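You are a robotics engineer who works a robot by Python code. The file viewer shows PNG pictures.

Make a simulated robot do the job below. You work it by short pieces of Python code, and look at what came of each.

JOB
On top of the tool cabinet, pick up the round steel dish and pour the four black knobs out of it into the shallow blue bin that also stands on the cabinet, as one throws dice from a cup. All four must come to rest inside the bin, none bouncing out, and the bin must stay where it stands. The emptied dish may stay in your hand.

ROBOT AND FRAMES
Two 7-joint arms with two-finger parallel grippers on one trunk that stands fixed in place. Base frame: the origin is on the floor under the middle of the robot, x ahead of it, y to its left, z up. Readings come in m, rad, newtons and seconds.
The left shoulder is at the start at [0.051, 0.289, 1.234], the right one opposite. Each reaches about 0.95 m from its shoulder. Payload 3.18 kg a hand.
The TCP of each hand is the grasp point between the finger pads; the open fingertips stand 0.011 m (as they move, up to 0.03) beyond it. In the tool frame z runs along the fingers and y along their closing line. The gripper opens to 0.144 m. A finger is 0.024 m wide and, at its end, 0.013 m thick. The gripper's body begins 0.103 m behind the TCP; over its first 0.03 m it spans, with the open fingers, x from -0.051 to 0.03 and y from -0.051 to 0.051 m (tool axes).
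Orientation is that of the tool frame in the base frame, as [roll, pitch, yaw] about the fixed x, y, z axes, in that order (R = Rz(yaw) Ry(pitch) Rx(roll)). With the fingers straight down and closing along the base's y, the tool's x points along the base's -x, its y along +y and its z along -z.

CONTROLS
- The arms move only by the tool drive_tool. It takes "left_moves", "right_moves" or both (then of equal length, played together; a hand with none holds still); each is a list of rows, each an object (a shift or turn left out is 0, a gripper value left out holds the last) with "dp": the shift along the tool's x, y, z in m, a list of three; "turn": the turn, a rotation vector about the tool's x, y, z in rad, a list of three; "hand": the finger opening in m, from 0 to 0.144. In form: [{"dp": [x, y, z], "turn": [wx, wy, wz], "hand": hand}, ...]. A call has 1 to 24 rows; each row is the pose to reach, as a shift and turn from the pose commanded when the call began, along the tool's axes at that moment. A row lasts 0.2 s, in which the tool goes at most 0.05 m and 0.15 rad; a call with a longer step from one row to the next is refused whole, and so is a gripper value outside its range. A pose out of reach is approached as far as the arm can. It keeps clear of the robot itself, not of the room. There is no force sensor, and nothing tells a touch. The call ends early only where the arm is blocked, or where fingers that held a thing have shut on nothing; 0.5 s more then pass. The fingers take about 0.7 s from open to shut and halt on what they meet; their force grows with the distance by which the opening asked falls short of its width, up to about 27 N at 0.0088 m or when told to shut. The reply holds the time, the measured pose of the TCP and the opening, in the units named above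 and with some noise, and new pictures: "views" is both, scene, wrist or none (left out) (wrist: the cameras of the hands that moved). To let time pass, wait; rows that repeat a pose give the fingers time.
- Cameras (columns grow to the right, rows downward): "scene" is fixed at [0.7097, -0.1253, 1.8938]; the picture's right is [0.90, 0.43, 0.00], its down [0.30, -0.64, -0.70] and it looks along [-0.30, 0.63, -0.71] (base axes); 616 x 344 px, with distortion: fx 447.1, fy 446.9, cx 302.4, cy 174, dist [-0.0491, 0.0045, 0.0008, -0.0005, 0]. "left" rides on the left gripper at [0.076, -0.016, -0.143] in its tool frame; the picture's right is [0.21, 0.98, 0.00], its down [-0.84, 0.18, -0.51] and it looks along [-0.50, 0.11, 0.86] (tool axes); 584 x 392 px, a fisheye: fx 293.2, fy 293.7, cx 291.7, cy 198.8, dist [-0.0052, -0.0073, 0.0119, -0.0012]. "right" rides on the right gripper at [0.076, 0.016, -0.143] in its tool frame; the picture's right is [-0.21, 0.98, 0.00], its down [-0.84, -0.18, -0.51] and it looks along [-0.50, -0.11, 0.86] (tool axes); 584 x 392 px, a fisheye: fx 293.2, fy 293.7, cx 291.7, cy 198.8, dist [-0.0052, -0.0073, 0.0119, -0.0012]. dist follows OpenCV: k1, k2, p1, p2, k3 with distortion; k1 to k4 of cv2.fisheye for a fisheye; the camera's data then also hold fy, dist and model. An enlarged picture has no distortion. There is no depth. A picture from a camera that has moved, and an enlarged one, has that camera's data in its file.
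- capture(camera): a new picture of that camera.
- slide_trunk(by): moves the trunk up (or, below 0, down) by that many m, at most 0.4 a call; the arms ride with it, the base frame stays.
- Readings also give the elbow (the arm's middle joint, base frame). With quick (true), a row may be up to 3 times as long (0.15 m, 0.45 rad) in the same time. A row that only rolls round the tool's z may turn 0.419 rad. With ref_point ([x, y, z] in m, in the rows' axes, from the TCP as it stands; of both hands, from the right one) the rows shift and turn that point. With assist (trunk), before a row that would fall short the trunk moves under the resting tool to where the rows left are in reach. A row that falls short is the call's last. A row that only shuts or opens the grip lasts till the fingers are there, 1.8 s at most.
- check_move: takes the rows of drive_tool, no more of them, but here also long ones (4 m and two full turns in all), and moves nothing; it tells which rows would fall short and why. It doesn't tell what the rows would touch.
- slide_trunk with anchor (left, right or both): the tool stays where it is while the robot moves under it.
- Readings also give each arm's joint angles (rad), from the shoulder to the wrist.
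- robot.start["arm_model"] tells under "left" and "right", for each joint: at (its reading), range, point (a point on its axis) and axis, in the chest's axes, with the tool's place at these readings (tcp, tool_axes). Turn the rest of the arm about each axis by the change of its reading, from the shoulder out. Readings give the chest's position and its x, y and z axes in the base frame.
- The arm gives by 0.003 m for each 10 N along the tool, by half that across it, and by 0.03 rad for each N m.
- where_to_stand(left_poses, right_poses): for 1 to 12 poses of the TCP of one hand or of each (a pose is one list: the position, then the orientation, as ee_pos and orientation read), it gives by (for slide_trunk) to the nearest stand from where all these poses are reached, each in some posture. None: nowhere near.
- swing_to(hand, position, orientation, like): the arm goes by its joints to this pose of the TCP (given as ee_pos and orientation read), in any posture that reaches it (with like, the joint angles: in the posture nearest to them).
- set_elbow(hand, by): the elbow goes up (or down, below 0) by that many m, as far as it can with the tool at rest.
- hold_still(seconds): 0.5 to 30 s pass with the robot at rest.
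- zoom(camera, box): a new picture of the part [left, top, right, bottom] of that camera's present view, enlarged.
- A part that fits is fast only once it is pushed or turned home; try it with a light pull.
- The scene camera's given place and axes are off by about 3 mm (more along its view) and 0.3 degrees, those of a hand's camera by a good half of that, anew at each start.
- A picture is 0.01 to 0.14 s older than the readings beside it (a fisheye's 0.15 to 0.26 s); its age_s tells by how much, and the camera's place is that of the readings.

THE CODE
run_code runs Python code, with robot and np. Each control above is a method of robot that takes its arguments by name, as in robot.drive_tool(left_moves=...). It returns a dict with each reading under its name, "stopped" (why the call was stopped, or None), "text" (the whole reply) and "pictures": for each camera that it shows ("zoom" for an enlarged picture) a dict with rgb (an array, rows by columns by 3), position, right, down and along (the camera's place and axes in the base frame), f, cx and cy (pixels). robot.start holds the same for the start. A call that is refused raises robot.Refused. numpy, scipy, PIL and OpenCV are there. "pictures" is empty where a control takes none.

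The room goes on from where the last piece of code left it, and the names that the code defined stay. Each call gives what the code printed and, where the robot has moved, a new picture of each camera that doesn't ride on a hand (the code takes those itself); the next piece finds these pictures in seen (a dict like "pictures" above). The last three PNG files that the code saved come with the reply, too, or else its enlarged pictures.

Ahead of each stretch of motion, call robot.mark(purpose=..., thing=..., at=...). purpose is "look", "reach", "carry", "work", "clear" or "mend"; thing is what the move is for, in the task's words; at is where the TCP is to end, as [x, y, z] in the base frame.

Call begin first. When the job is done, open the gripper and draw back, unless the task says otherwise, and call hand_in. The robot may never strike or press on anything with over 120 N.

Request:
begin()

```text
The code runs in /workdir/runs/start0.
clock: 0.0
left_ee_pos: [0.442, 0.4775, 1.4283]
left_orientation: [-3.14, 0.001, -3.138]
left_gripper_width: 0.1438
left_joint angles: [-0.244, 2.47, 0.59, 1.145, -1.944, 2.71, 2.14]
left_elbow: [0.1492, 0.5015, 1.5161]
right_ee_pos: [0.3374, 0.0562, 1.3716]
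right_orientation: [3.14, 0.0, 3.139]
right_gripper_width: 0.1435
right_joint angles: [2.454, 0.003, -1.491, 1.306, -1.56, 2.304, -2.527]
right_elbow: [0.2794, -0.2604, 1.5164]
trunk travel left (down, up): [-0.313, 0.056]
chest position: [0.0314, 0.0006, 1.2338]
chest axes: [[1.0, 0.0, -0.0051], [0.0, 1.0, 0.0], [0.0051, 0.0, 1.0]]
at 0 s; pictures: scene
```

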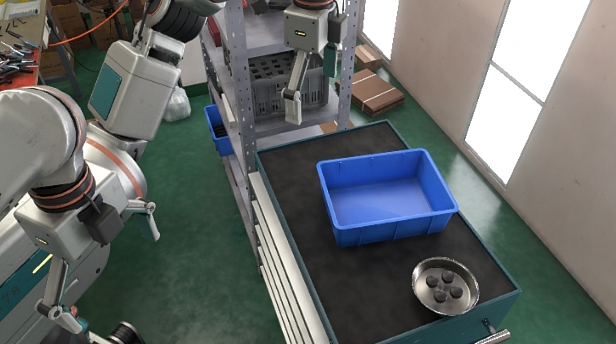

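```python
from PIL import Image
import json
print({k:(v if k not in('pictures',) else None) for k,v in robot.start.items()})
def save(p,name,s=1):
    im=Image.fromarray(p['rgb'].astype(np.uint8))
    if s!=1: im=im.resize((int(im.width*s),int(im.height*s)),Image.LANCZOS)
    im.save(name)
def info(p): return {k:v for k,v in p.items() if k!='rgb'}
S0=robot.start['pictures']['scene']; print(info(S0))
L0=robot.capture(camera='left')['pictures']['left']; print(info(L0))
R0=robot.capture(camera='right')['pictures']['right']; print(info(R0))
save(S0,'s.png',2);save(L0,'l.png',2);save(R0,'r.png',2)
```

```text
{'stopped': None, 'text': 'clock: 0.0\nleft_ee_pos: [0.442, 0.4775, 1.4283]\nleft_orientation: [-3.14, 0.001, -3.138]\nleft_gripper_width: 0.1438\nleft_joint angles: [-0.244, 2.47, 0.59, 1.145, -1.944, 2.71, 2.14]\nleft_elbow: [0.1492, 0.5015, 1.5161]\nright_ee_pos: [0.3374, 0.0562, 1.3716]\nright_orientation: [3.14, 0.0, 3.139]\nright_gripper_width: 0.1435\nright_joint angles: [2.454, 0.003, -1.491, 1.306, -1.56, 2.304, -2.527]\nright_elbow: [0.2794, -0.2604, 1.5164]\ntrunk travel left (down, up): [-0.313, 0.056]\nchest position: [0.0314, 0.0006, 1.2338]\nchest axes: [[1.0, 0.0, -0.0051], [0.0, 1.0, 0.0], [0.0051, 0.0, 1.0]]', 'clock': 0.0, 'left_ee_pos': [0.442, 0.4775, 1.4283], 'left_orientation': [-3.14, 0.001, -3.138], 'left_gripper_width': 0.1438, 'left_joint angles': [-0.244, 2.47, 0.59, 1.145, -1.944, 2.71, 2.14], 'left_elbow': [0.1492, 0.5015, 1.5161], 'right_ee_pos': [0.3374, 0.0562, 1.3716], 'right_orientation': [3.14, 0.0, 3.139], 'right_gripper_width': 0.1435, 'right_joint angles': [2.454, 0.003, -1.491, 1.306, -1.56, 2.304, -2.527], 'right_elbow': [0.2794, -0.2604, 1.5164], 'trunk travel left (down, up)': [-0.313, 0.056], 'chest position': [0.0314, 0.0006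, 1.2338], 'chest axes': [[1.0, 0.0, -0.0051], [0.0, 1.0, 0.0], [0.0051, 0.0, 1.0]], 'pictures': None, 'arm_model': {'left': {'at': [-0.24382, 2.46964, 0.58922, 1.14494, -1.94395, 2.71032, 2.1396], 'range': [[-1.15192, 2.96706], [-0.40143, 2.56563], [-2.56563, 2.56563], [0.03491, 2.51327], [-2.86234, 2.86234], [-2.86234, 2.86234], [-3.00197, 3.00197]], 'point': [[0.02, 0.2156, 0.0], [0.02, 0.2886, 0.0], [0.0406, 0.3566, 0.0829], [0.1166, 0.5016, 0.2807], [0.2061, 0.51, 0.3475], [0.4091, 0.4783, 0.4473], [0.4095, 0.4782, 0.3923]], 'axis': [[0.0, -1.0, 0.0], [0.9704, 0.0, -0.2414], [-0.1889, -0.6226, -0.7594], [0.4143, 0.6506, -0.6364], [-0.8888, 0.1389, -0.4367], [-0.7332, 0.4661, 0.4952], [-0.0063, 0.0009, 1.0]], 'slides': [False, False, False, False, False, False, False], 'tcp': [0.4107, 0.4781, 0.1963], 'tool_axes': [[-1.0, -0.0011, -0.0063], [-0.0011, 1.0, -0.0009], [0.0063, -0.0009, -1.0]]}, 'right': {'at': [2.45411, 0.00419, -1.49069, 1.30638, -1.56067, 2.30418, -2.52636], 'range': [[-1.15192, 2.96706], [-0.40143, 2.56563], [-2.56563, 2.56563], [0.03491, 2.51327], [-2.86234, 2.86234], [-2.86234, 2.86234], [-3.00197, 3.00197]], 'point': [[0.02, -0.2156, 0.0], [0.02, -0.2886, 0.0], [0.0893, -0.289, 0.0844], [0.2492, -0.2589, 0.283], [0.2805, -0.1639, 0.3332], [0.3053, 0.0557, 0.3913], [0.3056, 0.0558, 0.3363]], 'axis': [[0.0, -1.0, 0.0], [0.7729, 0.0, -0.6346], [0.6346, -0.0042, 0.7729], [-0.7706, -0.08, 0.6323], [0.1088, 0.961, 0.2541], [-0.496, 0.7091, -0.5011], [0.0046, 0.0019, -1.0]], 'slides': [False, False, False, False, False, False, False], 'tcp': [0.3065, 0.0562, 0.1403], 'tool_axes': [[-1.0, 0.002, -0.0046], [0.002, 1.0, 0.0019], [0.0046, 0.0019, -1.0]]}}}
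{'position': array([ 0.7097, -0.1253,  1.8938]), 'right': array([0.9048, 0.4258, 0.    ]), 'down': array([ 0.3034, -0.6448, -0.7015]), 'along': array([-0.2987,  0.6348, -0.7126]), 'f': 447.1, 'cx': 302.4, 'cy': 174.0, 'fy': 446.9, 'dist': array([-0.0491,  0.0045,  0.0008, -0.0005,  0.    ]), 'model': 'radial', 'age_s': 0.056}
{'position': array([0.3644, 0.4617, 1.5707]), 'right': array([-0.2098,  0.9778, -0.0017]), 'down': array([0.8416, 0.1816, 0.5087]), 'along': array([ 0.4977,  0.1054, -0.8609]), 'f': 293.2, 'cx': 291.7, 'cy': 198.8, 'fy': 293.7, 'dist': array([-0.0052, -0.0073,  0.0119, -0.0012]), 'model': 'fisheye', 'age_s': 0.228}
{'position': array([0.261 , 0.0726, 1.5154]), 'right': array([0.2104, 0.9776, 0.0021]), 'down': array([ 0.8423, -0.1824,  0.5073]), 'along': array([ 0.4963, -0.105 , -0.8618]), 'f': 293.2, 'cx': 291.7, 'cy': 198.8, 'fy': 293.7, 'dist': array([-0.0052, -0.0073,  0.0119, -0.0012]), 'model': 'fisheye', 'age_s': 0.171}
at 0 s; pictures: s.png, l.png, r.png
```

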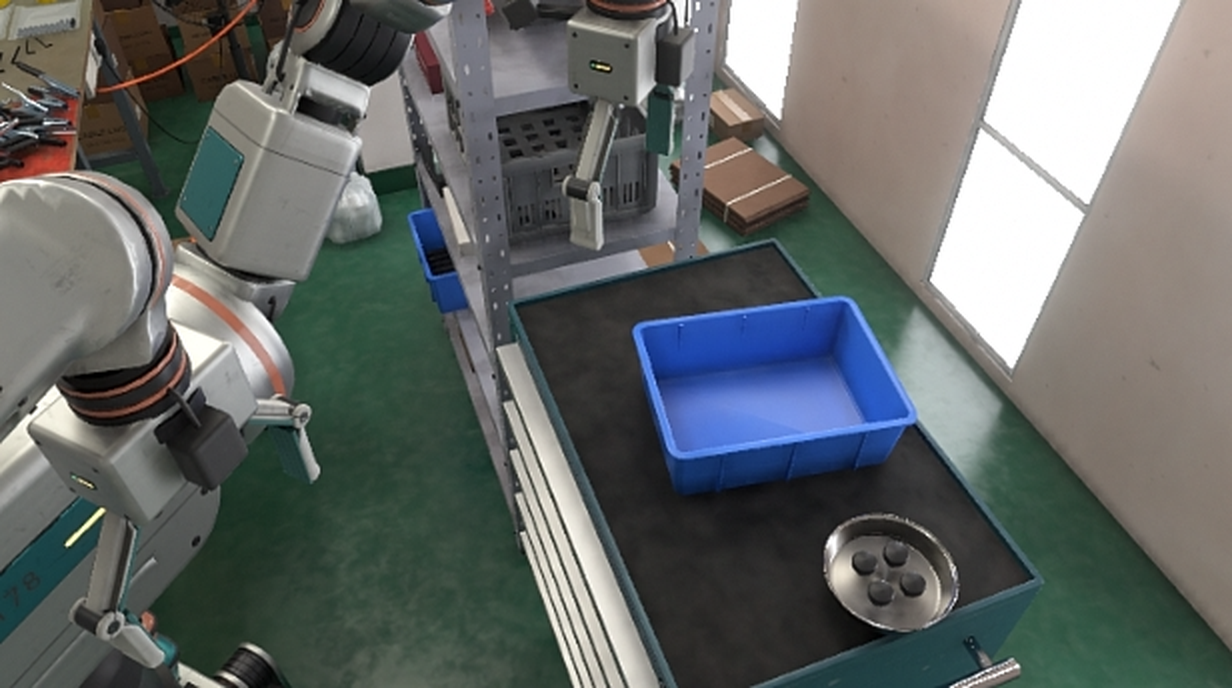

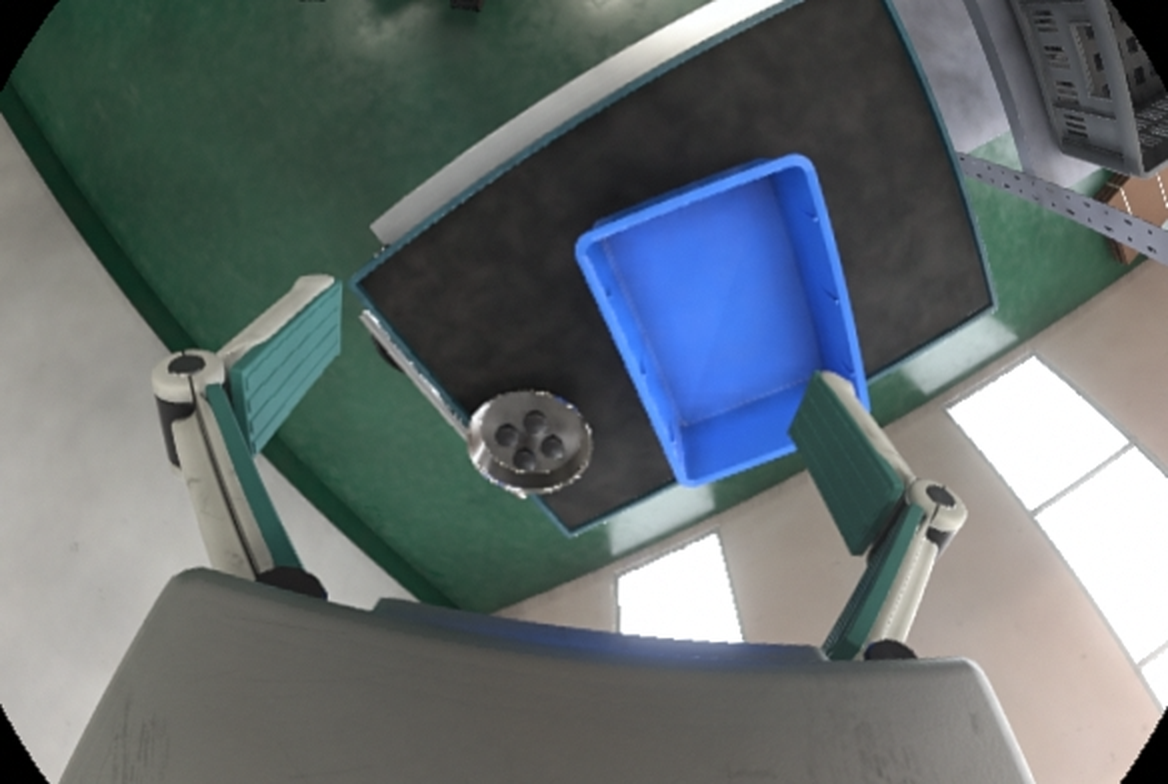

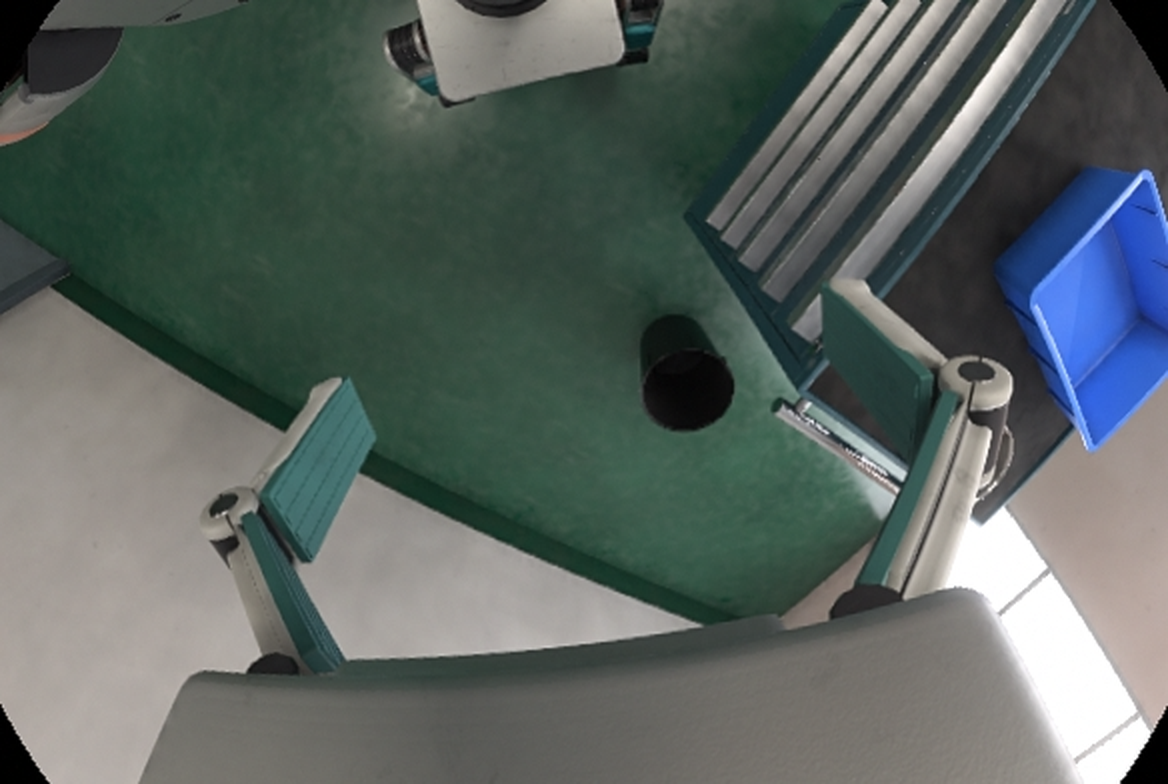

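```python
ZS=robot.zoom(camera='scene',box=[395,240,505,330])['pictures']['zoom']; print(info(ZS),ZS['rgb'].shape)
ZL=robot.zoom(camera='left',box=[220,180,310,260])['pictures']['zoom']; print(info(ZL),ZL['rgb'].shape)
ZB=robot.zoom(camera='scene',box=[300,135,475,260])['pictures']['zoom']; print(info(ZB),ZB['rgb'].shape)
save(ZS,'zs.png');save(ZL,'zl.png');save(ZB,'zb.png')
```

```text
{'position': array([ 0.7097, -0.1253,  1.8938]), 'right': array([0.9048, 0.4258, 0.    ]), 'down': array([ 0.3034, -0.6448, -0.7015]), 'along': array([-0.2987,  0.6348, -0.7126]), 'f': 1678.9, 'cx': -253.2, 'cy': -248.6, 'age_s': 0.056} (346, 616, 3)
{'position': array([0.3644, 0.4617, 1.5707]), 'right': array([-0.2098,  0.9778, -0.0017]), 'down': array([0.8416, 0.1816, 0.5087]), 'along': array([ 0.4977,  0.1054, -0.8609]), 'f': 1843.7, 'cx': 466.8, 'cy': 153.0, 'age_s': 0.228} (584, 584, 3)
{'position': array([ 0.7097, -0.1253,  1.8938]), 'right': array([0.9048, 0.4258, 0.    ]), 'down': array([ 0.3034, -0.6448, -0.7015]), 'along': array([-0.2987,  0.6348, -0.7126]), 'f': 1227.4, 'cx': 72.0, 'cy': 108.1, 'age_s': 0.056} (346, 616, 3)
at 0 s; pictures: zs.png, zl.png, zb.png
```

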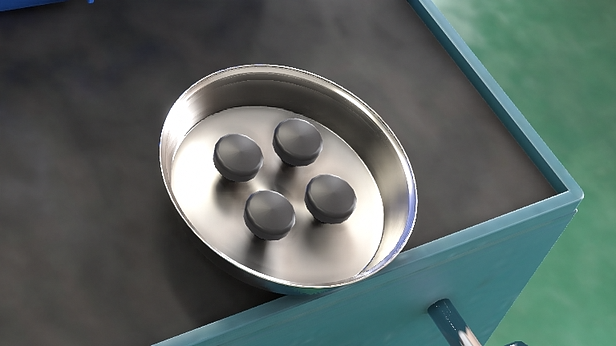

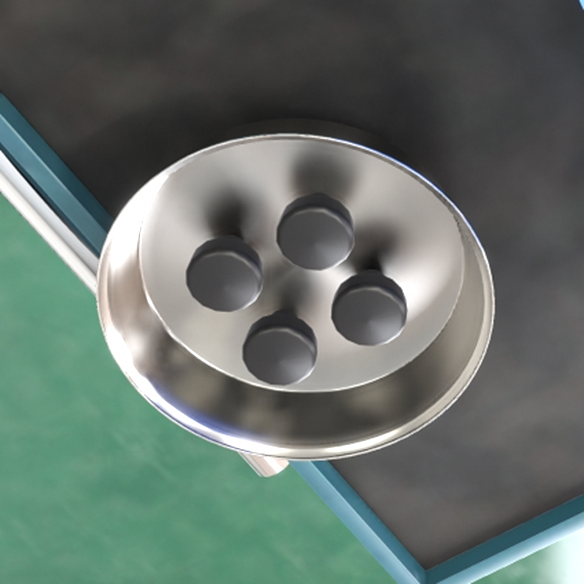

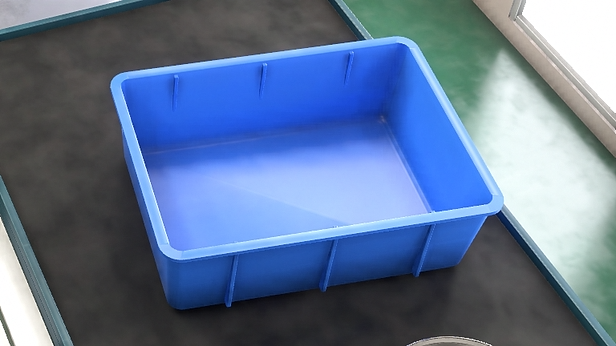

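```python
import cv2
from scipy.optimize import least_squares
from scipy.spatial.transform import Rotation as Rot
def K(p): return np.array([[p['f'],0,p['cx']],[0,p.get('fy',p['f']),p['cy']],[0,0,1.]])
def Rc(p): return np.stack([p['right'],p['down'],p['along']],1)
def ray(p,uv):
    uv=np.array(uv,float).reshape(1,1,2)
    m=p.get('model')
    if m=='fisheye': n=cv2.fisheye.undistortPoints(uv,K(p),np.array(p['dist'],float)).ravel()
    elif m=='radial': n=cv2.undistortPoints(uv,K(p),np.array(p['dist'],float)).ravel()
    else: n=np.array([(uv[0,0,0]-p['cx'])/p['f'],(uv[0,0,1]-p['cy'])/p['f']])
    d=Rc(p)@np.array([n[0],n[1],1.]); return np.array(p['position']),d/np.linalg.norm(d)
def proj(p,X):
    X=np.atleast_2d(np.array(X,float)); c=(X-np.array(p['position']))@Rc(p)
    m=p.get('model')
    if m=='fisheye': return cv2.fisheye.projectPoints(c.reshape(-1,1,3),np.zeros(3),np.zeros(3),K(p),np.array(p['dist'],float))[0].reshape(-1,2)
    if m=='radial': return cv2.projectPoints(c,np.zeros(3),np.zeros(3),K(p),np.array(p['dist'],float))[0].reshape(-1,2)
    return np.stack([c[:,0]/c[:,2]*p['f']+p['cx'],c[:,1]/c[:,2]*p['f']+p['cy']],1)
def tri(*obs):
    A=np.zeros((3,3));b=np.zeros(3);rs=[]
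    for p,uv in obs:
        o,d=ray(p,uv);M=np.eye(3)-np.outer(d,d);A+=M;b+=M@o;rs.append((o,M))
    X=np.linalg.solve(A,b)
    return X.round(4),[round(float(np.linalg.norm(M@(X-o))),4) for o,M in rs]
def atz(p,uv,z):
    o,d=ray(p,uv); return o+d*(z-o[2])/d[2]
print('cab corner',tri((ZS,(583,194)),(L0,(286,268.5))))
print('cab inner corner',tri((ZS,(559,193)),(ZL,(428,569))))
print('far right',tri((S0,(387.5,119.5)),(L0,(498.5,154))))
for a,b in [((238,153),(315,236)),((298,138),(369,313)),((331,195),(280,354)),((270,211),(224,278))]:
    print('knob',tri((ZS,a),(ZL,b)))
for a,b in [((111,76),(405,77)),((411,36),(436,212)),((506,207),(342,245)),((166,259),(287,119))]:
    print('bin',tri((ZB,a),(L0,b)))
ZLB=robot.zoom(camera='left',box=[270,65,460,255])['pictures']['zoom'];save(ZLB,'zlb.png',2)
save(ZS,'zs.png',2);save(ZL,'zl.png',2)
```

```text
cab corner (array([0.9472, 0.571 , 0.9654]), [0.0036, 0.0036])
cab inner corner (array([0.9342, 0.5676, 0.9615]), [0.0044, 0.0044])
far right (array([0.4672, 1.0454, 0.9661]), [0.0041, 0.0041])
knob (array([0.7463, 0.4869, 0.9977]), [0.004, 0.004])
knob (array([0.777 , 0.5131, 0.9971]), [0.0041, 0.0041])
knob (array([0.8033, 0.4828, 0.9971]), [0.0039, 0.0039])
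knob (array([0.7726, 0.4566, 0.9973]), [0.0042, 0.0042])
bin (array([0.3733, 0.6716, 1.0592]), [0.0034, 0.0034])
bin (array([0.6263, 0.8549, 1.0591]), [0.0017, 0.0017])
bin (array([0.7573, 0.6643, 1.0612]), [0.0036, 0.0036])
bin (array([0.505 , 0.4847, 1.0597]), [0.0056, 0.0056])
at 0 s; pictures: zlb.png, zs.png, zl.png
```

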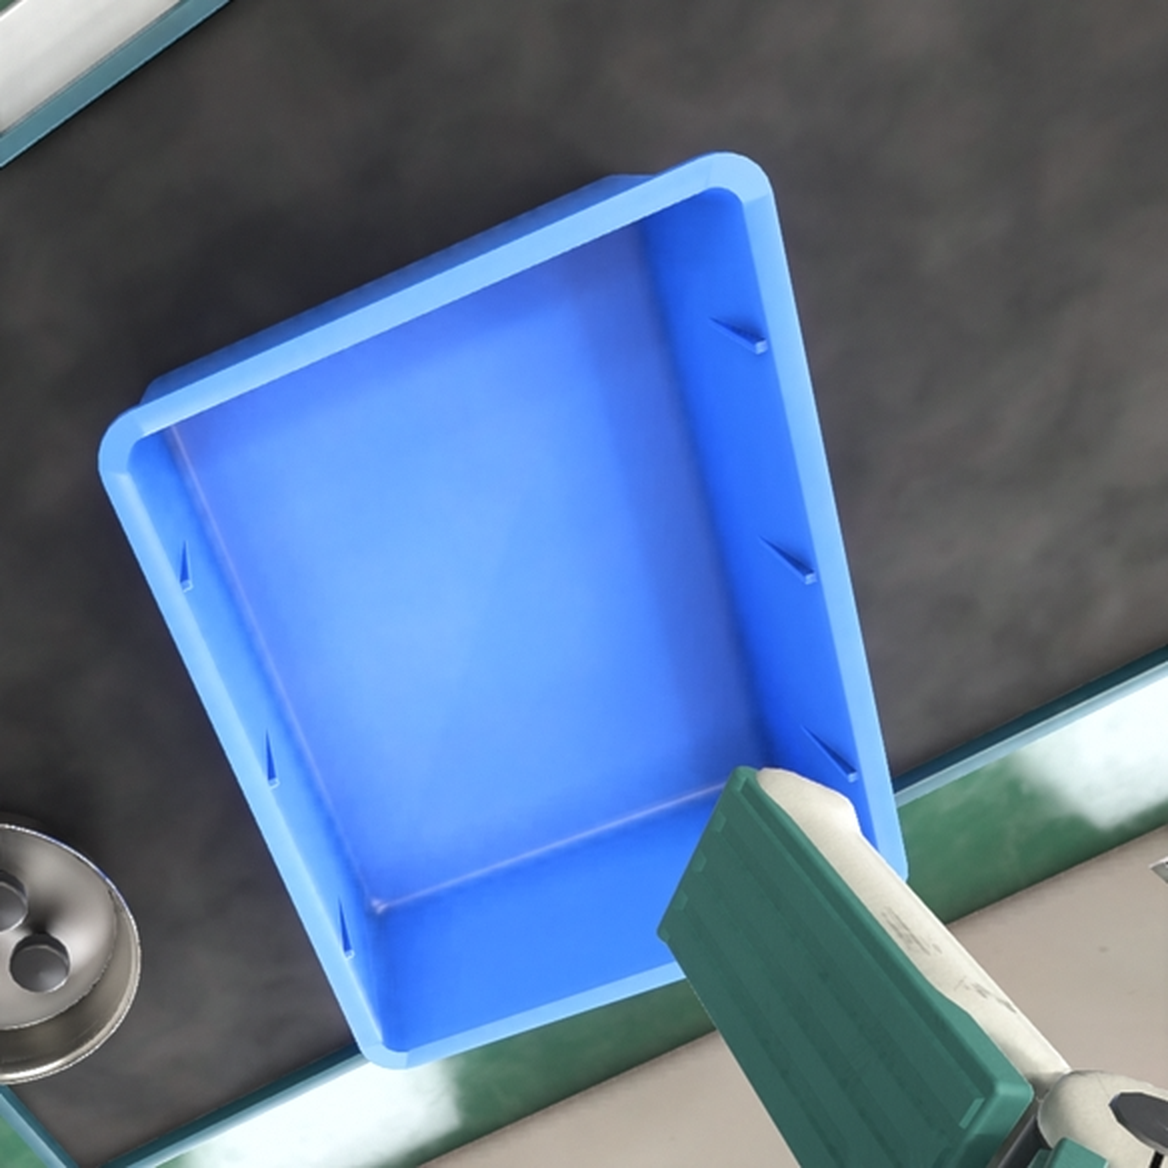

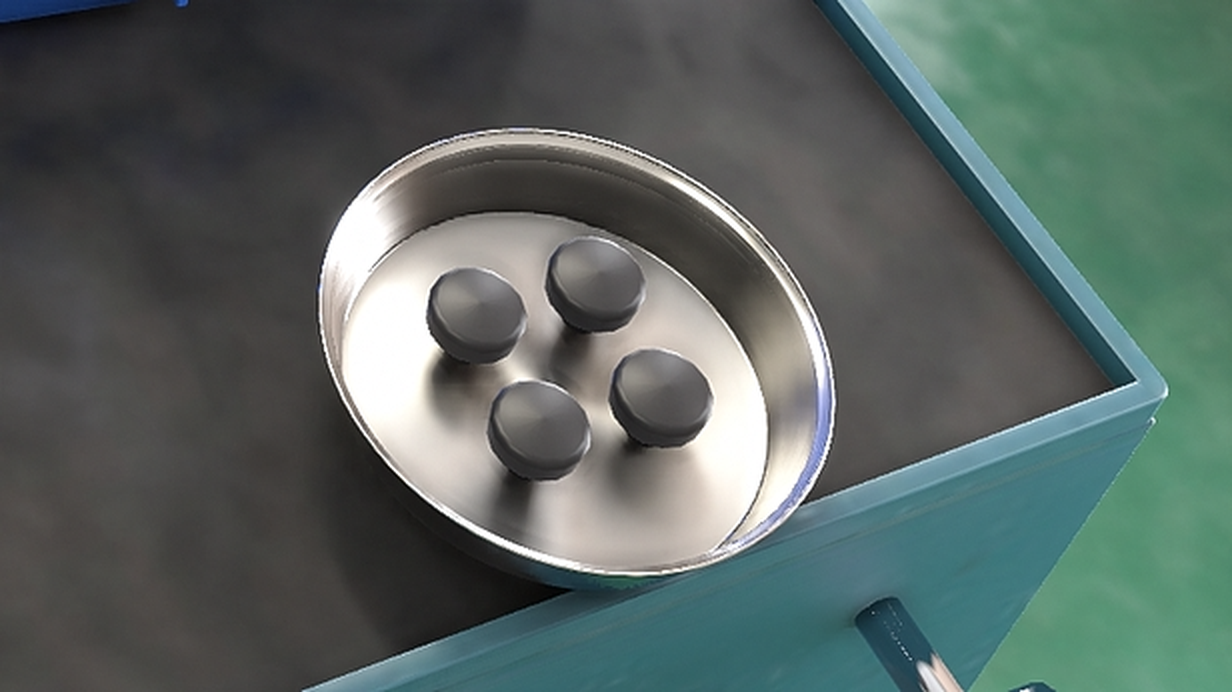

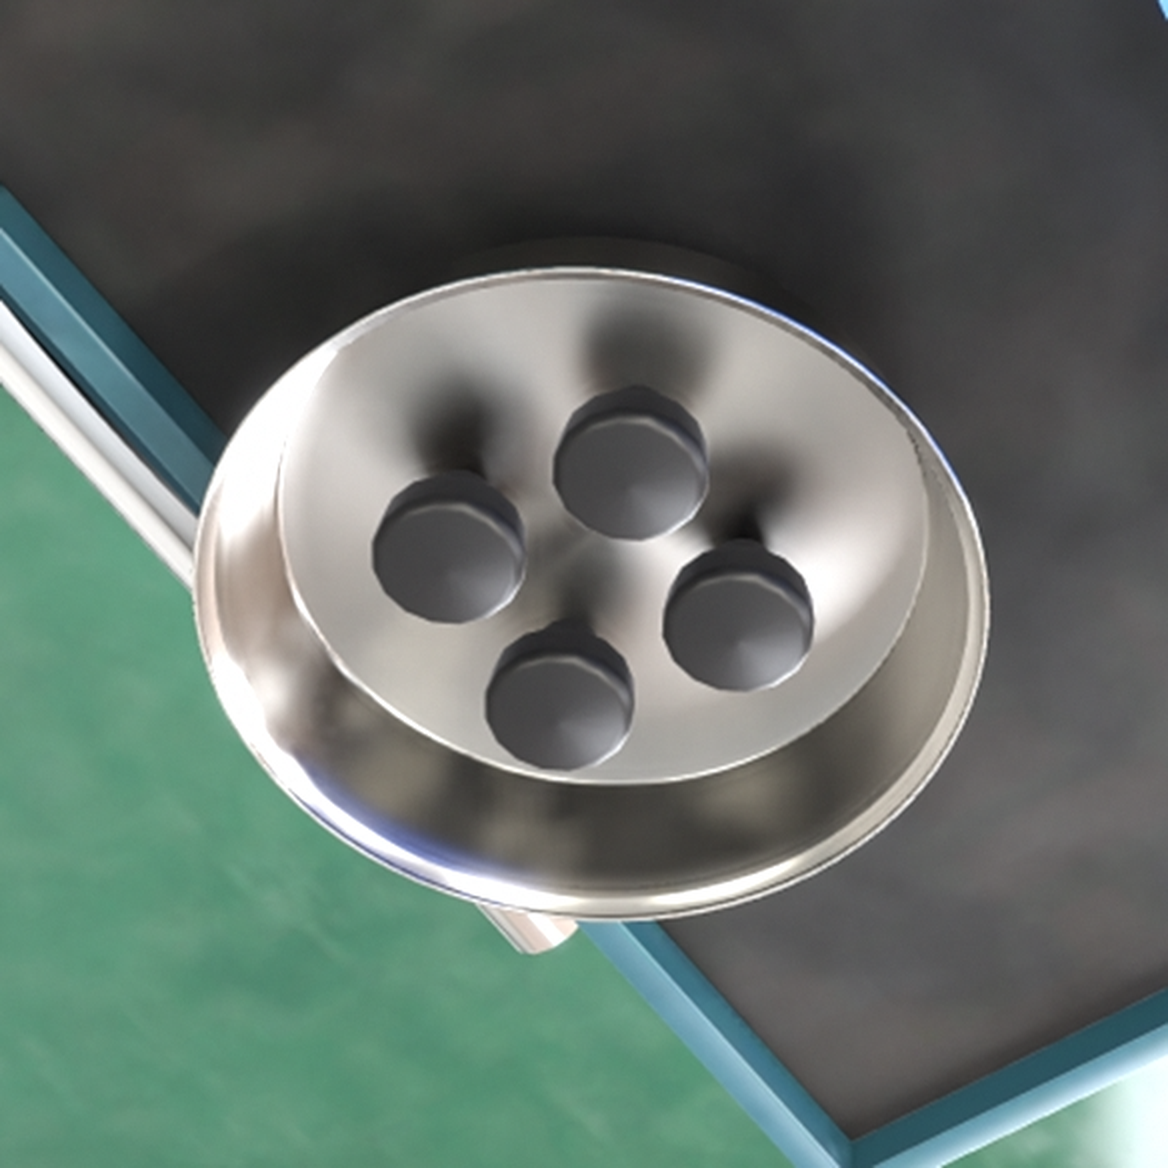

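```python
rimS=np.array([(520,127),(420,147),(350,205),(319,300),(345,410),(430,507),(540,562),(640,578),(740,552),(810,490),(835,400),(810,305),(740,215),(640,152)])/2
rimL=np.array([(570,266),(400,298),(260,398),(194,570),(225,700),(350,842),(500,908),(630,921),(800,885),(930,775),(990,610),(950,465),(840,345),(700,281)])/2
flS=np.array([(500,212),(420,232),(370,275),(343,345),(768,430),(750,510),(745,345),(690,280),(580,222)])/2
flL=np.array([(280,490),(300,610),(400,722),(500,767),(620,784),(760,752),(870,665),(927,520),(310,385)])/2
def fitc(obs,x0):
    def res(x):
        r=[]
        for p,uvs in obs:
            for uv in uvs:
                q=atz(p,uv,x[2]); r.append(np.hypot(q[0]-x[0],q[1]-x[1])-x[3])
        return r
    s=least_squares(res,x0); return s.x.round(4),np.std(s.fun).round(4)
print('rim',fitc([(ZS,rimS),(ZL,rimL)],[.775,.485,1,.08]))
print('floor',fitc([(ZS,flS),(ZL,flL)],[.775,.485,.97,.07]))
def fitz(p,uvs,z):
    Q=np.array([atz(p,uv,z) for uv in uvs])
    s=least_squares(lambda x:np.hypot(Q[:,0]-x[0],Q[:,1]-x[1])-x[2],[*Q[:,:2].mean(0),.07]);return s.x.round(4),np.std(s.fun).round(4)
for z in(.99,1.0,1.01): print(z,fitz(ZS,rimS,z),fitz(ZL,rimL,z))
for z in(.955,.965,.975): print(z,fitz(ZS,flS,z),fitz(ZL,flL,z))
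print('bin floor corner',tri((ZB,(430,209)),(ZLB,(378/2,908/2))))
for a,b in [((176,76),(762/2,346/2)),((265,64),(812/2,578/2)),((351,52),(854/2,776/2))]: print('rib',tri((ZB,a),(ZLB,b)))
for uv in [(111,76),(411,36),(506,207),(166,259)]: print(atz(ZB,uv,1.06))
print('cab',[atz(S0,uv,.965).round(3) for uv in [(256,152),(388,120),(521,290)]],atz(L0,(176,142),.965))
print('shelf post', tri((S0,(344,128)),(L0,(480,82))))
```

```text
rim (array([0.775 , 0.4858, 1.0015, 0.0754]), np.float64(0.0029))
floor (array([0.776 , 0.4846, 0.9727, 0.0638]), np.float64(0.0034))
0.99 (array([0.7788, 0.4966, 0.0765]), np.float64(0.0003)) (array([0.7805, 0.4831, 0.0766]), np.float64(0.0004))
1.0 (array([0.778 , 0.4897, 0.0756]), np.float64(0.0003)) (array([0.7734, 0.4828, 0.0753]), np.float64(0.0004))
1.01 (array([0.7772, 0.4828, 0.0748]), np.float64(0.0003)) (array([0.7662, 0.4824, 0.074 ]), np.float64(0.0004))
0.955 (array([0.7801, 0.5009, 0.0647]), np.float64(0.0003)) (array([0.7851, 0.4823, 0.0649]), np.float64(0.0006))
0.965 (array([0.7794, 0.4943, 0.064 ]), np.float64(0.0003)) (array([0.7782, 0.4819, 0.0638]), np.float64(0.0006))
0.975 (array([0.7786, 0.4876, 0.0633]), np.float64(0.0003)) (array([0.7714, 0.4816, 0.0628]), np.float64(0.0006))
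bin floor corner (array([0.6935, 0.6518, 1.0347]), [0.0092, 0.0092])
rib (array([0.4307, 0.6983, 1.0585]), [0.0039, 0.0039])
rib (array([0.5038, 0.7529, 1.0565]), [0.0042, 0.0042])
rib (array([0.5764, 0.8058, 1.0563]), [0.0042, 0.0042])
[0.37595937 0.67359787 1.06      ]
[0.62696188 0.85614618 1.06      ]
[0.75921896 0.66977556 1.06      ]
[0.50918854 0.48857173 1.06      ]
cab [array([0.151, 0.727, 0.965]), array([0.47 , 1.051, 0.965]), array([0.948, 0.575, 0.965])] [0.62286725 0.24493266 0.965     ]
shelf post (array([0.3378, 0.9127, 0.974 ]), [0.0289, 0.0289])
at 0 s; pictures: none, as the robot has not moved
```

```python
ez=np.array([0,0,1.])
def dirv(a): a=np.radians(a); return np.array([np.cos(a),np.sin(a),0])
def pose(r): return np.array(r['left_ee_pos']),Rot.from_euler('xyz',r['left_orientation']).as_matrix()
def graspR(a,t):
    g=dirv(a);t=np.radians(t)
    z=-(np.cos(t)*ez+np.sin(t)*g); y=-np.cos(t)*g+np.sin(t)*ez
    return np.stack([np.cross(y,z),y,z],1)
def mkrows(base,poses,hands=None):
    p0,R0_=base;rows=[]
    for i,(p,R) in enumerate(poses):
        r={'dp':(R0_.T@(p-p0)).tolist(),'turn':Rot.from_matrix(R0_.T@R).as_rotvec().tolist()}
        if hands is not None and hands[i] is not None: r['hand']=float(hands[i])
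        rows.append(r)
    return rows
cmd=pose(robot.start)
C=np.array([.774,.484,1.001]); A=220; T=17
Rg=graspR(A,T); pg=C+dirv(A)*.073
# dish frame: origin rim centre, x toward the grasp, z up
def dishR(a,th): return Rot.from_euler('z',a,degrees=True).as_matrix()@Rot.from_euler('y',-th,degrees=True).as_matrix()
D0=dishR(A,0); relp=D0.T@(pg-C); relR=D0.T@Rg
def tool_from_dish(c,D): return c+D@relp, D@relR
def tool_from_lip(l,a,th):
    D=dishR(a,th); return tool_from_dish(l+D@np.array([.075,0,0]),D)
B=np.array([.566,.669,0])
for AP in (100,85,70,50,36):
    ps=[(pg-Rg[:,2]*.09,Rg),(pg,Rg),(pg+ez*.12,Rg)]
    c1=B+dirv(AP)*.045+ez*1.13
    for s in (.25,.5,.75,1):
        ps.append(tool_from_dish((C+ez*.12)*(1-s)+c1*s,dishR(A+(AP-A)*s,0)))
    for th,z in((20,1.11),(40,1.08),(60,1.05),(80,1.035),(100,1.03),(115,1.035),(130,1.07)):
        ps.append(tool_from_lip(B-dirv(AP)*(.03-.04*th/115)+ez*z,AP,th))
    r=robot.check_move(left_moves=mkrows(cmd,ps)); print(AP,r['text'])
print(r.keys())
```

```text
100 left hand would fall short: row 7, 8, 9, 12, 13, 14 (row 7: joint 1 at its end (1 is at the shoulder); short by 0.057 m and 0.401 rad; another posture of the arm reaches the last pose; with assist the robot looks for a place from which the rows are in reach)
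85 left hand would fall short: row 6, 7, 8, 9, 10, 11, 12, 13, 14 (row 6: joint 1 at its end (1 is at the shoulder); short by 0.017 m and 0.105 rad; another posture of the arm reaches the last pose; with assist the robot looks for a place from which the rows are in reach)
70 left hand would fall short: row 6, 7, 8, 9, 10, 11, 12, 13, 14 (row 6: joint 1 at its end (1 is at the shoulder); short by 0.043 m and 0.332 rad; another posture of the arm reaches the last pose; with assist the robot looks for a place from which the rows are in reach)
50 left hand would fall short: row 6, 7, 8, 9, 10, 11, 12, 13, 14 (row 6: joint 1 at its end (1 is at the shoulder); short by 0.063 m and 0.628 rad; another posture of the arm reaches the last pose; with assist the robot looks for a place from which the rows are in reach)
36 left hand would fall short: row 6, 7, 8, 9, 10, 11, 12, 13, 14 (row 6: joint 1, 2 at its end (1 is at the shoulder); short by 0.042 m and 3.264 rad; another posture of the arm reaches the last pose; with assist the robot looks for a place from which the rows are in reach)
dict_keys(['stopped', 'text', 'left hand would fall short', 'pictures'])
at 0 s; pictures: scene
```

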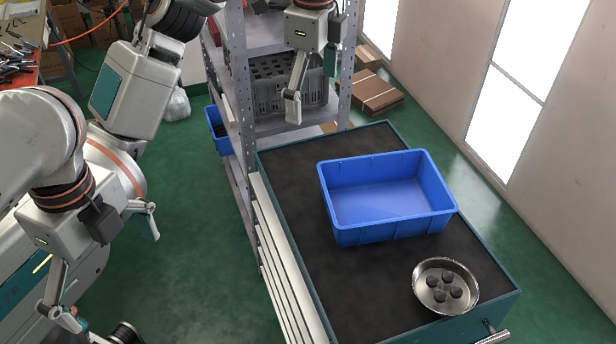

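```python
sh=np.array([.051,.289,1.234])
def wd(p,R): return np.linalg.norm(p-R[:,2]*.251-sh)
Bn=B-dirv(36)*.02
for AP in (105,95,85,75):
    ps=[(pg-Rg[:,2]*.09,Rg),(pg,Rg),(pg+ez*.12,Rg)]
    c1=Bn+ez*1.13
    for s in (.25,.5,.75,1):
        ps.append(tool_from_dish((C+ez*.12)*(1-s)+c1*s,dishR(A+(140-A)*s,0)))
    for th,z,f in((15,1.13,.35),(30,1.125,.7),(45,1.12,.9),(60,1.11,1),(80,1.105,1),(100,1.105,1),(115,1.11,1),(130,1.14,1)):
        ps.append(tool_from_dish(Bn+ez*z,dishR(140+(AP-140)*f,th)))
    r=robot.check_move(left_moves=mkrows(cmd,ps)); print(AP,r['text'],[round(wd(*q),2) for q in ps])
Zs=robot.zoom(camera='scene',box=[180,0,400,170])['pictures']['zoom'];save(Zs,'shelf.png',2)
```

```text
105 left hand would fall short: row 13, 14, 15 (row 13: joint 2, 5 at its end (1 is at the shoulder); short by 0.006 m and 0.087 rad; another posture of the arm reaches the last pose; with assist the robot looks for a place from which the rows are in reach) [np.float64(0.6), np.float64(0.62), np.float64(0.63), np.float64(0.58), np.float64(0.56), np.float64(0.58), np.float64(0.62), np.float64(0.64), np.float64(0.64), np.float64(0.62), np.float64(0.6), np.float64(0.58), np.float64(0.58), np.float64(0.59), np.float64(0.6)]
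95 left hand would fall short: row 14, 15 (row 14: joint 2, 5 at its end (1 is at the shoulder); short by 0.02 m and 0.367 rad; another posture of the arm reaches the last pose; with assist the robot looks for a place from which the rows are in reach) [np.float64(0.6), np.float64(0.62), np.float64(0.63), np.float64(0.58), np.float64(0.56), np.float64(0.58), np.float64(0.62), np.float64(0.65), np.float64(0.65), np.float64(0.61), np.float64(0.57), np.float64(0.54), np.float64(0.53), np.float64(0.54), np.float64(0.55)]
85 left hand would fall short: row 11, 12, 13, 14, 15 (row 11: joint 1, 7 at its end (1 is at the shoulder); short by 0.007 m and 2.409 rad; another posture of the arm reaches the last pose; with assist the robot looks for a place from which the rows are in reach) [np.float64(0.6), np.float64(0.62), np.float64(0.63), np.float64(0.58), np.float64(0.56), np.float64(0.58), np.float64(0.62), np.float64(0.65), np.float64(0.65), np.float64(0.6), np.float64(0.55), np.float64(0.51), np.float64(0.49), np.float64(0.49), np.float64(0.5)]
75 left hand would fall short: row 10, 11, 12, 13, 14, 15 (row 10: joint 1, 7 at its end (1 is at the shoulder); short by 0.008 m and 2.286 rad; another posture of the arm reaches the last pose; with assist the robot looks for a place from which the rows are in reach) [np.float64(0.6), np.float64(0.62), np.float64(0.63), np.float64(0.58), np.float64(0.56), np.float64(0.58), np.float64(0.62), np.float64(0.66), np.float64(0.65), np.float64(0.6), np.float64(0.54), np.float64(0.48), np.float64(0.45), np.float64(0.45), np.float64(0.46)]
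at 0 s; pictures: scene, shelf.png
```

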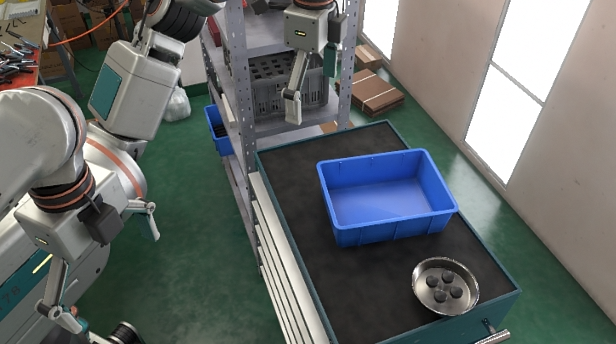

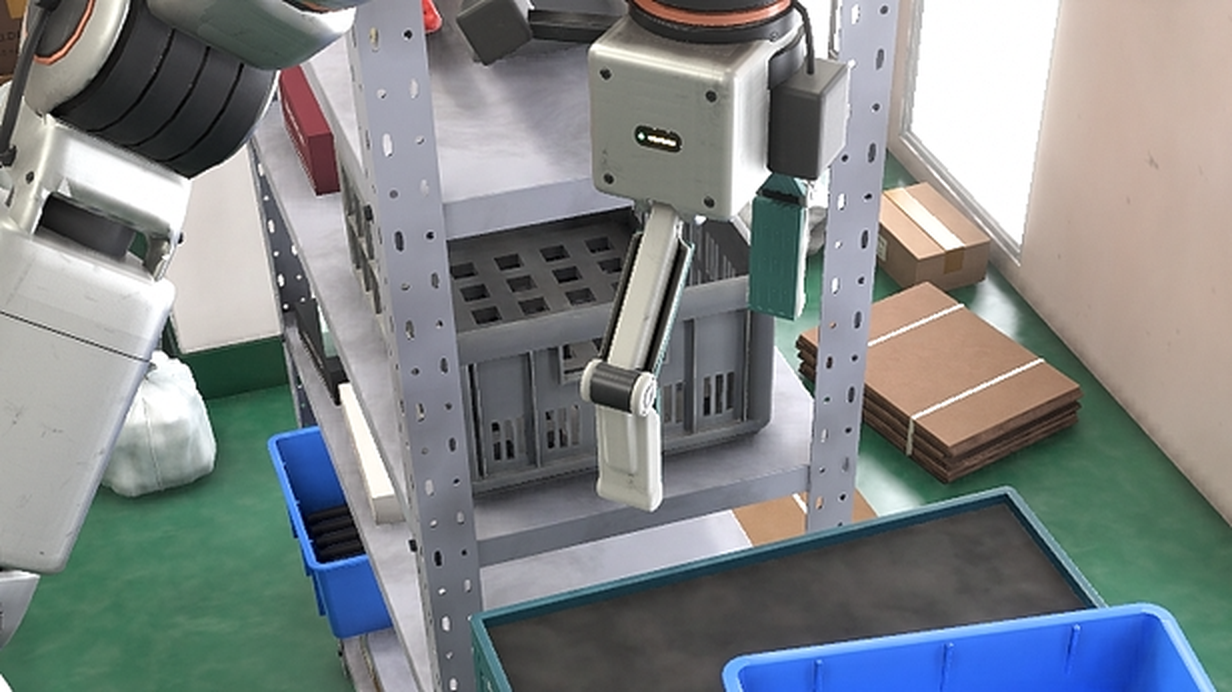

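```python
M=robot.start['arm_model']['left']
q0=np.array(M['at']);rng=np.array(M['range']);PT=np.array(M['point']);AX=np.array(M['axis']);AX/=np.linalg.norm(AX,axis=1)[:,None]
chp=np.array(robot.start['chest position']);chR=np.array(robot.start['chest axes']).T
tR=Rot.from_matrix(np.array(M['tool_axes']).T).as_matrix();tp=np.array(M['tcp'])
def rod(a,t):
    Kx=np.array([[0,-a[2],a[1]],[a[2],0,-a[0]],[-a[1],a[0],0]]);return np.eye(3)+np.sin(t)*Kx+(1-np.cos(t))*Kx@Kx
def fk(q,dz=0):
    R=chR.copy();t=chp+ez*dz;pts=[];axs=[]
    for i in range(7):
        pts.append(R@PT[i]+t);axs.append(R@AX[i])
        Ri=rod(AX[i],q[i]-q0[i]); t=t+R@(PT[i]-Ri@PT[i]); R=R@Ri
    return R@tp+t,R@tR,np.array(pts),np.array(axs)
print(fk(q0)[:2],cmd)
def logR(R):
    w=np.array([R[2,1]-R[1,2],R[0,2]-R[2,0],R[1,0]-R[0,1]])/2;s=np.linalg.norm(w)
    return w if s<1e-9 else w/s*np.arctan2(s,(np.trace(R)-1)/2)
def ik(q,p,R,dz=0,n=6):
    q=q.copy()
    for k in range(n):
        pp,RR,pts,axs=fk(q,dz)
        e=np.r_[p-pp,.3*logR(R@RR.T)];J=np.vstack([np.cross(axs,pp-pts).T,.3*axs.T])
        Jp=J.T@np.linalg.inv(J@J.T+1e-5*np.eye(6))
        g=np.maximum(0,.5-(q-rng[:,0]))-np.maximum(0,.5-(rng[:,1]-q))
        dq=Jp@e+((np.eye(7)-Jp@J)@g*.3 if k<n-2 else 0)
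        q=np.clip(q+dq*min(1,.3/np.abs(dq).max()),rng[:,0],rng[:,1])
    return q,np.linalg.norm(e)
def dense(ps,dl=.04,da=.12):
    out=[]
    for (p1,R1),(p2,R2) in zip(ps[:-1],ps[1:]):
        w=Rot.from_matrix(R1.T@R2).as_rotvec();n=int(np.ceil(max(np.linalg.norm(p2-p1)/dl,np.linalg.norm(w)/da,1e-3)))
        out+=[(p1+(p2-p1)*k/n,R1@Rot.from_rotvec(w*k/n).as_matrix()) for k in range(1,n+1)]
    return out
def track(q,ps,dz=0):
    Q=[q];E=[]
    for p,R in dense(ps):
        q,e=ik(q,p,R,dz);Q.append(q);E.append(e)
    return np.array(Q),np.array(E)
FL=np.diag([-1,-1,1.])
def plan(A,flip,AM,AP,off=0,thmax=125):
    Rg=graspR(A,T)@(FL if flip else np.eye(3)); pg=C+dirv(A)*.073
    D0=dishR(A,0); rp=D0.T@(pg-C); rR=D0.T@Rg
    def tf(c,a,th):
        D=dishR(a-off,th)@Rot.from_euler('z',off,degrees=True).as_matrix(); return c+D@rp,D@rR
    ps=[(pg-Rg[:,2]*.09,Rg),(pg,Rg),(pg+ez*.12,Rg)]
    for s in (.25,.5,.75,1): ps.append(tf((C+ez*.12)*(1-s)+(Bn+ez*1.13)*s,A+(AM-A)*s,0))
    for th,z,f in((15,1.13,.35),(30,1.125,.7),(45,1.12,.9),(60,1.11,1),(80,1.105,1),(100,1.105,1),(115,1.11,1),(thmax,1.135,1)):
        ps.append(tf(Bn+ez*z,AM+(AP-AM)*f,th))
    return ps
np.set_printoptions(precision=3,suppress=True,linewidth=160)
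Q,E=track(q0,[cmd]+plan(220,0,140,100));print(np.c_[Q[1:],E][::2])
res=[]
for A_,flip in((220,0),(140,1),(140,0),(176,0)):
  for AP in (125,110,95,80,60):
    for dz in (0,-.1,.05):
        Q,E=track(q0,[(cmd[0]+ez*dz,cmd[1])]+plan(A_,flip,140,AP),dz)
        m=np.minimum(Q-rng[:,0],rng[:,1]-Q)[6:].min(0)
        print(A_,flip,AP,dz,'err %.3f'%E.max(),m,'step %.2f'%np.abs(np.diff(Q,axis=0)).max())
```

```text
(array([0.44310113, 0.4787    , 1.42800543]), array([[-1.00001168e+00, -1.10174972e-03,  1.20046687e-03],
       [-1.10281197e-03,  9.99998990e-01, -8.96516339e-04],
       [-1.19947792e-03, -8.97850698e-04, -1.00001188e+00]])) (array([0.442 , 0.4775, 1.4283]), array([[-0.99999305, -0.00359105,  0.00100571],
       [-0.00359264,  0.99999228, -0.00158905],
       [-0.001     , -0.00159265, -0.99999823]]))
[[-0.311  2.42   0.68   1.221 -1.906  2.573  2.251  0.   ]
 [-0.488  2.348  0.855  1.322 -1.924  2.381  2.349  0.   ]
 [-0.682  2.32   0.995  1.374 -1.967  2.217  2.375  0.   ]
 [-0.837  2.341  1.037  1.382 -1.957  2.014  2.378  0.   ]
 [-0.955  2.401  1.004  1.343 -1.906  1.784  2.359  0.   ]
 [-1.068  2.487  0.945  1.256 -1.839  1.555  2.311  0.   ]
 [-1.141  2.514  0.869  1.206 -1.762  1.399  2.352  0.   ]
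 [-1.119  2.55   0.791  1.161 -1.668  1.353  2.324  0.   ]
 [-1.034  2.566  0.789  1.121 -1.648  1.463  2.228  0.002]
 [-0.946  2.469  0.799  1.218 -1.681  1.496  2.091  0.   ]
 [-0.826  2.273  0.751  1.399 -1.699  1.456  1.855  0.   ]
 [-0.707  2.109  0.683  1.473 -1.694  1.465  1.526  0.   ]
 [-0.595  1.971  0.624  1.469 -1.699  1.537  1.138  0.   ]
 [-0.495  1.874  0.564  1.398 -1.709  1.652  0.713  0.   ]
 [-0.442  1.84   0.512  1.262 -1.703  1.776  0.269  0.   ]
 [-0.509  1.94   0.47   1.107 -1.667  1.866 -0.074  0.   ]
 [-0.629  2.106  0.44   0.982 -1.67   1.934 -0.3    0.   ]
 [-0.677  2.196  0.436  0.984 -1.76   1.941 -0.411  0.   ]
 [-0.688  2.248  0.446  1.057 -1.892  1.933 -0.434  0.   ]
 [-0.688  2.276  0.463  1.17  -2.055  1.938 -0.399  0.   ]
 [-0.7    2.295  0.48   1.297 -2.235  1.974 -0.317  0.   ]
 [-0.737  2.349  0.47   1.402 -2.415  2.048 -0.233  0.   ]
 [-0.785  2.47   0.384  1.47  -2.525  2.115 -0.124  0.   ]
 [-0.862  2.566  0.295  1.5   -2.623  2.207 -0.047  0.024]
 [-0.952  2.566  0.249  1.506 -2.774  2.368 -0.058  0.082]
 [-1.03   2.566  0.179  1.507 -2.862  2.508 -0.076  0.142]
 [-1.064  2.566  0.069  1.536 -2.862  2.633 -0.105  0.217]]
220 0 125 0 err 0.286 [0.    0.    1.529 0.88  0.201 0.039 0.623] step 0.23
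220 0 125 -0.1 err 0.333 [0.057 0.    1.497 0.693 0.177 0.023 0.794] step 0.24
220 0 125 0.05 err 0.280 [0.    0.    1.542 0.813 0.216 0.06  0.55 ] step 0.23
220 0 110 0 err 0.249 [0.    0.    1.529 0.967 0.044 0.151 0.623] step 0.23
220 0 110 -0.1 err 0.258 [0.057 0.    1.497 0.679 0.001 0.155 0.794] step 0.24
220 0 110 0.05 err 0.227 [0.    0.    1.542 0.984 0.063 0.179 0.55 ] step 0.23
220 0 95 0 err 0.215 [0.    0.    1.529 0.882 0.    0.276 0.623] step 0.23
220 0 95 -0.1 err 0.221 [0.057 0.    1.497 0.629 0.    0.313 0.794] step 0.24
220 0 95 0.05 err 0.213 [0.    0.    1.542 0.926 0.    0.268 0.55 ] step 0.23
220 0 80 0 err 0.229 [0.    0.    1.529 0.606 0.    0.424 0.623] step 0.23
220 0 80 -0.1 err 0.218 [0.057 0.    1.497 0.552 0.    0.495 0.794] step 0.24
220 0 80 0.05 err 0.233 [0.    0.    1.542 0.659 0.    0.4   0.55 ] step 0.23
220 0 60 0 err 0.315 [0.    0.    1.529 0.275 0.    0.55  0.623] step 0.23
220 0 60 -0.1 err 0.281 [0.057 0.    1.497 0.235 0.    0.522 0.794] step 0.24
220 0 60 0.05 err 0.325 [0.    0.    1.542 0.33  0.    0.491 0.55 ] step 0.24
140 1 125 0 err 0.284 [0.    0.    1.271 0.627 0.179 0.029 0.   ] step 0.27
140 1 125 -0.1 err 0.333 [0.    0.    1.291 0.168 0.176 0.023 0.   ] step 0.22
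140 1 125 0.05 err 0.277 [0.    0.    1.3   0.723 0.183 0.043 0.   ] step 0.39
140 1 110 0 err 0.236 [0.    0.    1.271 0.627 0.    0.104 0.   ] step 0.27
140 1 110 -0.1 err 0.252 [0.    0.    1.291 0.168 0.    0.129 0.   ] step 0.22
140 1 110 0.05 err 0.211 [0.    0.    1.3   0.723 0.    0.123 0.   ] step 0.39
140 1 95 0 err 0.224 [0.    0.    1.271 0.627 0.    0.229 0.   ] step 0.27
140 1 95 -0.1 err 0.224 [0.    0.    1.291 0.168 0.    0.293 0.   ] step 0.22
140 1 95 0.05 err 0.227 [0.    0.    1.3   0.723 0.    0.207 0.   ] step 0.39
140 1 80 0 err 0.252 [0.    0.    1.271 0.57  0.    0.341 0.   ] step 0.27
140 1 80 -0.1 err 0.224 [0.    0.    1.291 0.168 0.    0.443 0.   ] step 0.22
140 1 80 0.05 err 0.265 [0.    0.    1.3   0.615 0.    0.305 0.   ] step 0.39
140 1 60 0 err 0.334 [0.    0.    1.271 0.183 0.    0.541 0.   ] step 0.27
140 1 60 -0.1 err 0.273 [0.    0.    1.291 0.168 0.    0.585 0.   ] step 0.22
140 1 60 0.05 err 0.358 [0.    0.    1.3   0.214 0.    0.477 0.   ] step 0.39
140 0 125 0 err 0.286 [0.    0.    1.578 0.566 0.201 0.039 1.106] step 0.19
140 0 125 -0.1 err 0.333 [0.    0.    1.537 0.17  0.177 0.023 1.199] step 0.22
140 0 125 0.05 err 0.280 [0.    0.    1.596 0.658 0.216 0.06  1.064] step 0.19
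140 0 110 0 err 0.249 [0.    0.    1.578 0.566 0.044 0.151 1.106] step 0.19
140 0 110 -0.1 err 0.258 [0.    0.    1.537 0.17  0.001 0.155 1.199] step 0.22
140 0 110 0.05 err 0.227 [0.    0.    1.596 0.658 0.063 0.179 1.064] step 0.19
140 0 95 0 err 0.215 [0.    0.    1.578 0.566 0.    0.276 1.106] step 0.19
140 0 95 -0.1 err 0.221 [0.    0.    1.537 0.17  0.    0.313 1.199] step 0.22
140 0 95 0.05 err 0.213 [0.    0.    1.596 0.658 0.    0.268 1.064] step 0.19
140 0 80 0 err 0.229 [0.    0.    1.578 0.566 0.    0.424 1.106] step 0.19
140 0 80 -0.1 err 0.218 [0.    0.    1.537 0.17  0.    0.495 1.199] step 0.22
140 0 80 0.05 err 0.233 [0.    0.    1.596 0.658 0.    0.4   1.064] step 0.19
140 0 60 0 err 0.315 [0.    0.    1.578 0.275 0.    0.55  1.106] step 0.23
140 0 60 -0.1 err 0.281 [0.    0.    1.537 0.17  0.    0.503 1.199] step 0.24
140 0 60 0.05 err 0.325 [0.    0.    1.596 0.33  0.    0.491 1.064] step 0.24
176 0 125 0 err 0.286 [0.    0.    1.567 0.88  0.201 0.039 0.966] step 0.19
176 0 125 -0.1 err 0.333 [0.066 0.    1.52  0.693 0.177 0.023 1.082] step 0.20
176 0 125 0.05 err 0.280 [0.    0.    1.587 0.813 0.216 0.06  0.914] step 0.19
176 0 110 0 err 0.249 [0.012 0.    1.567 0.967 0.044 0.151 0.966] step 0.19
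176 0 110 -0.1 err 0.258 [0.138 0.    1.52  0.679 0.001 0.155 1.082] step 0.20
176 0 110 0.05 err 0.227 [0.    0.    1.587 1.025 0.063 0.179 0.914] step 0.19
176 0 95 0 err 0.215 [0.051 0.    1.567 0.882 0.    0.276 0.966] step 0.19
176 0 95 -0.1 err 0.221 [0.138 0.    1.52  0.629 0.    0.313 1.082] step 0.20
176 0 95 0.05 err 0.213 [0.    0.    1.587 0.926 0.    0.268 0.914] step 0.19
176 0 80 0 err 0.229 [0.051 0.    1.567 0.606 0.    0.424 0.966] step 0.19
176 0 80 -0.1 err 0.218 [0.138 0.    1.52  0.552 0.    0.495 1.082] step 0.20
176 0 80 0.05 err 0.233 [0.    0.    1.587 0.659 0.    0.4   0.914] step 0.19
176 0 60 0 err 0.315 [0.051 0.    1.567 0.275 0.    0.55  0.966] step 0.23
176 0 60 -0.1 err 0.281 [0.138 0.    1.52  0.235 0.    0.538 1.082] step 0.24
176 0 60 0.05 err 0.325 [0.    0.    1.587 0.33  0.    0.491 0.914] step 0.24
at 0 s; pictures: none, as the robot has not moved
```

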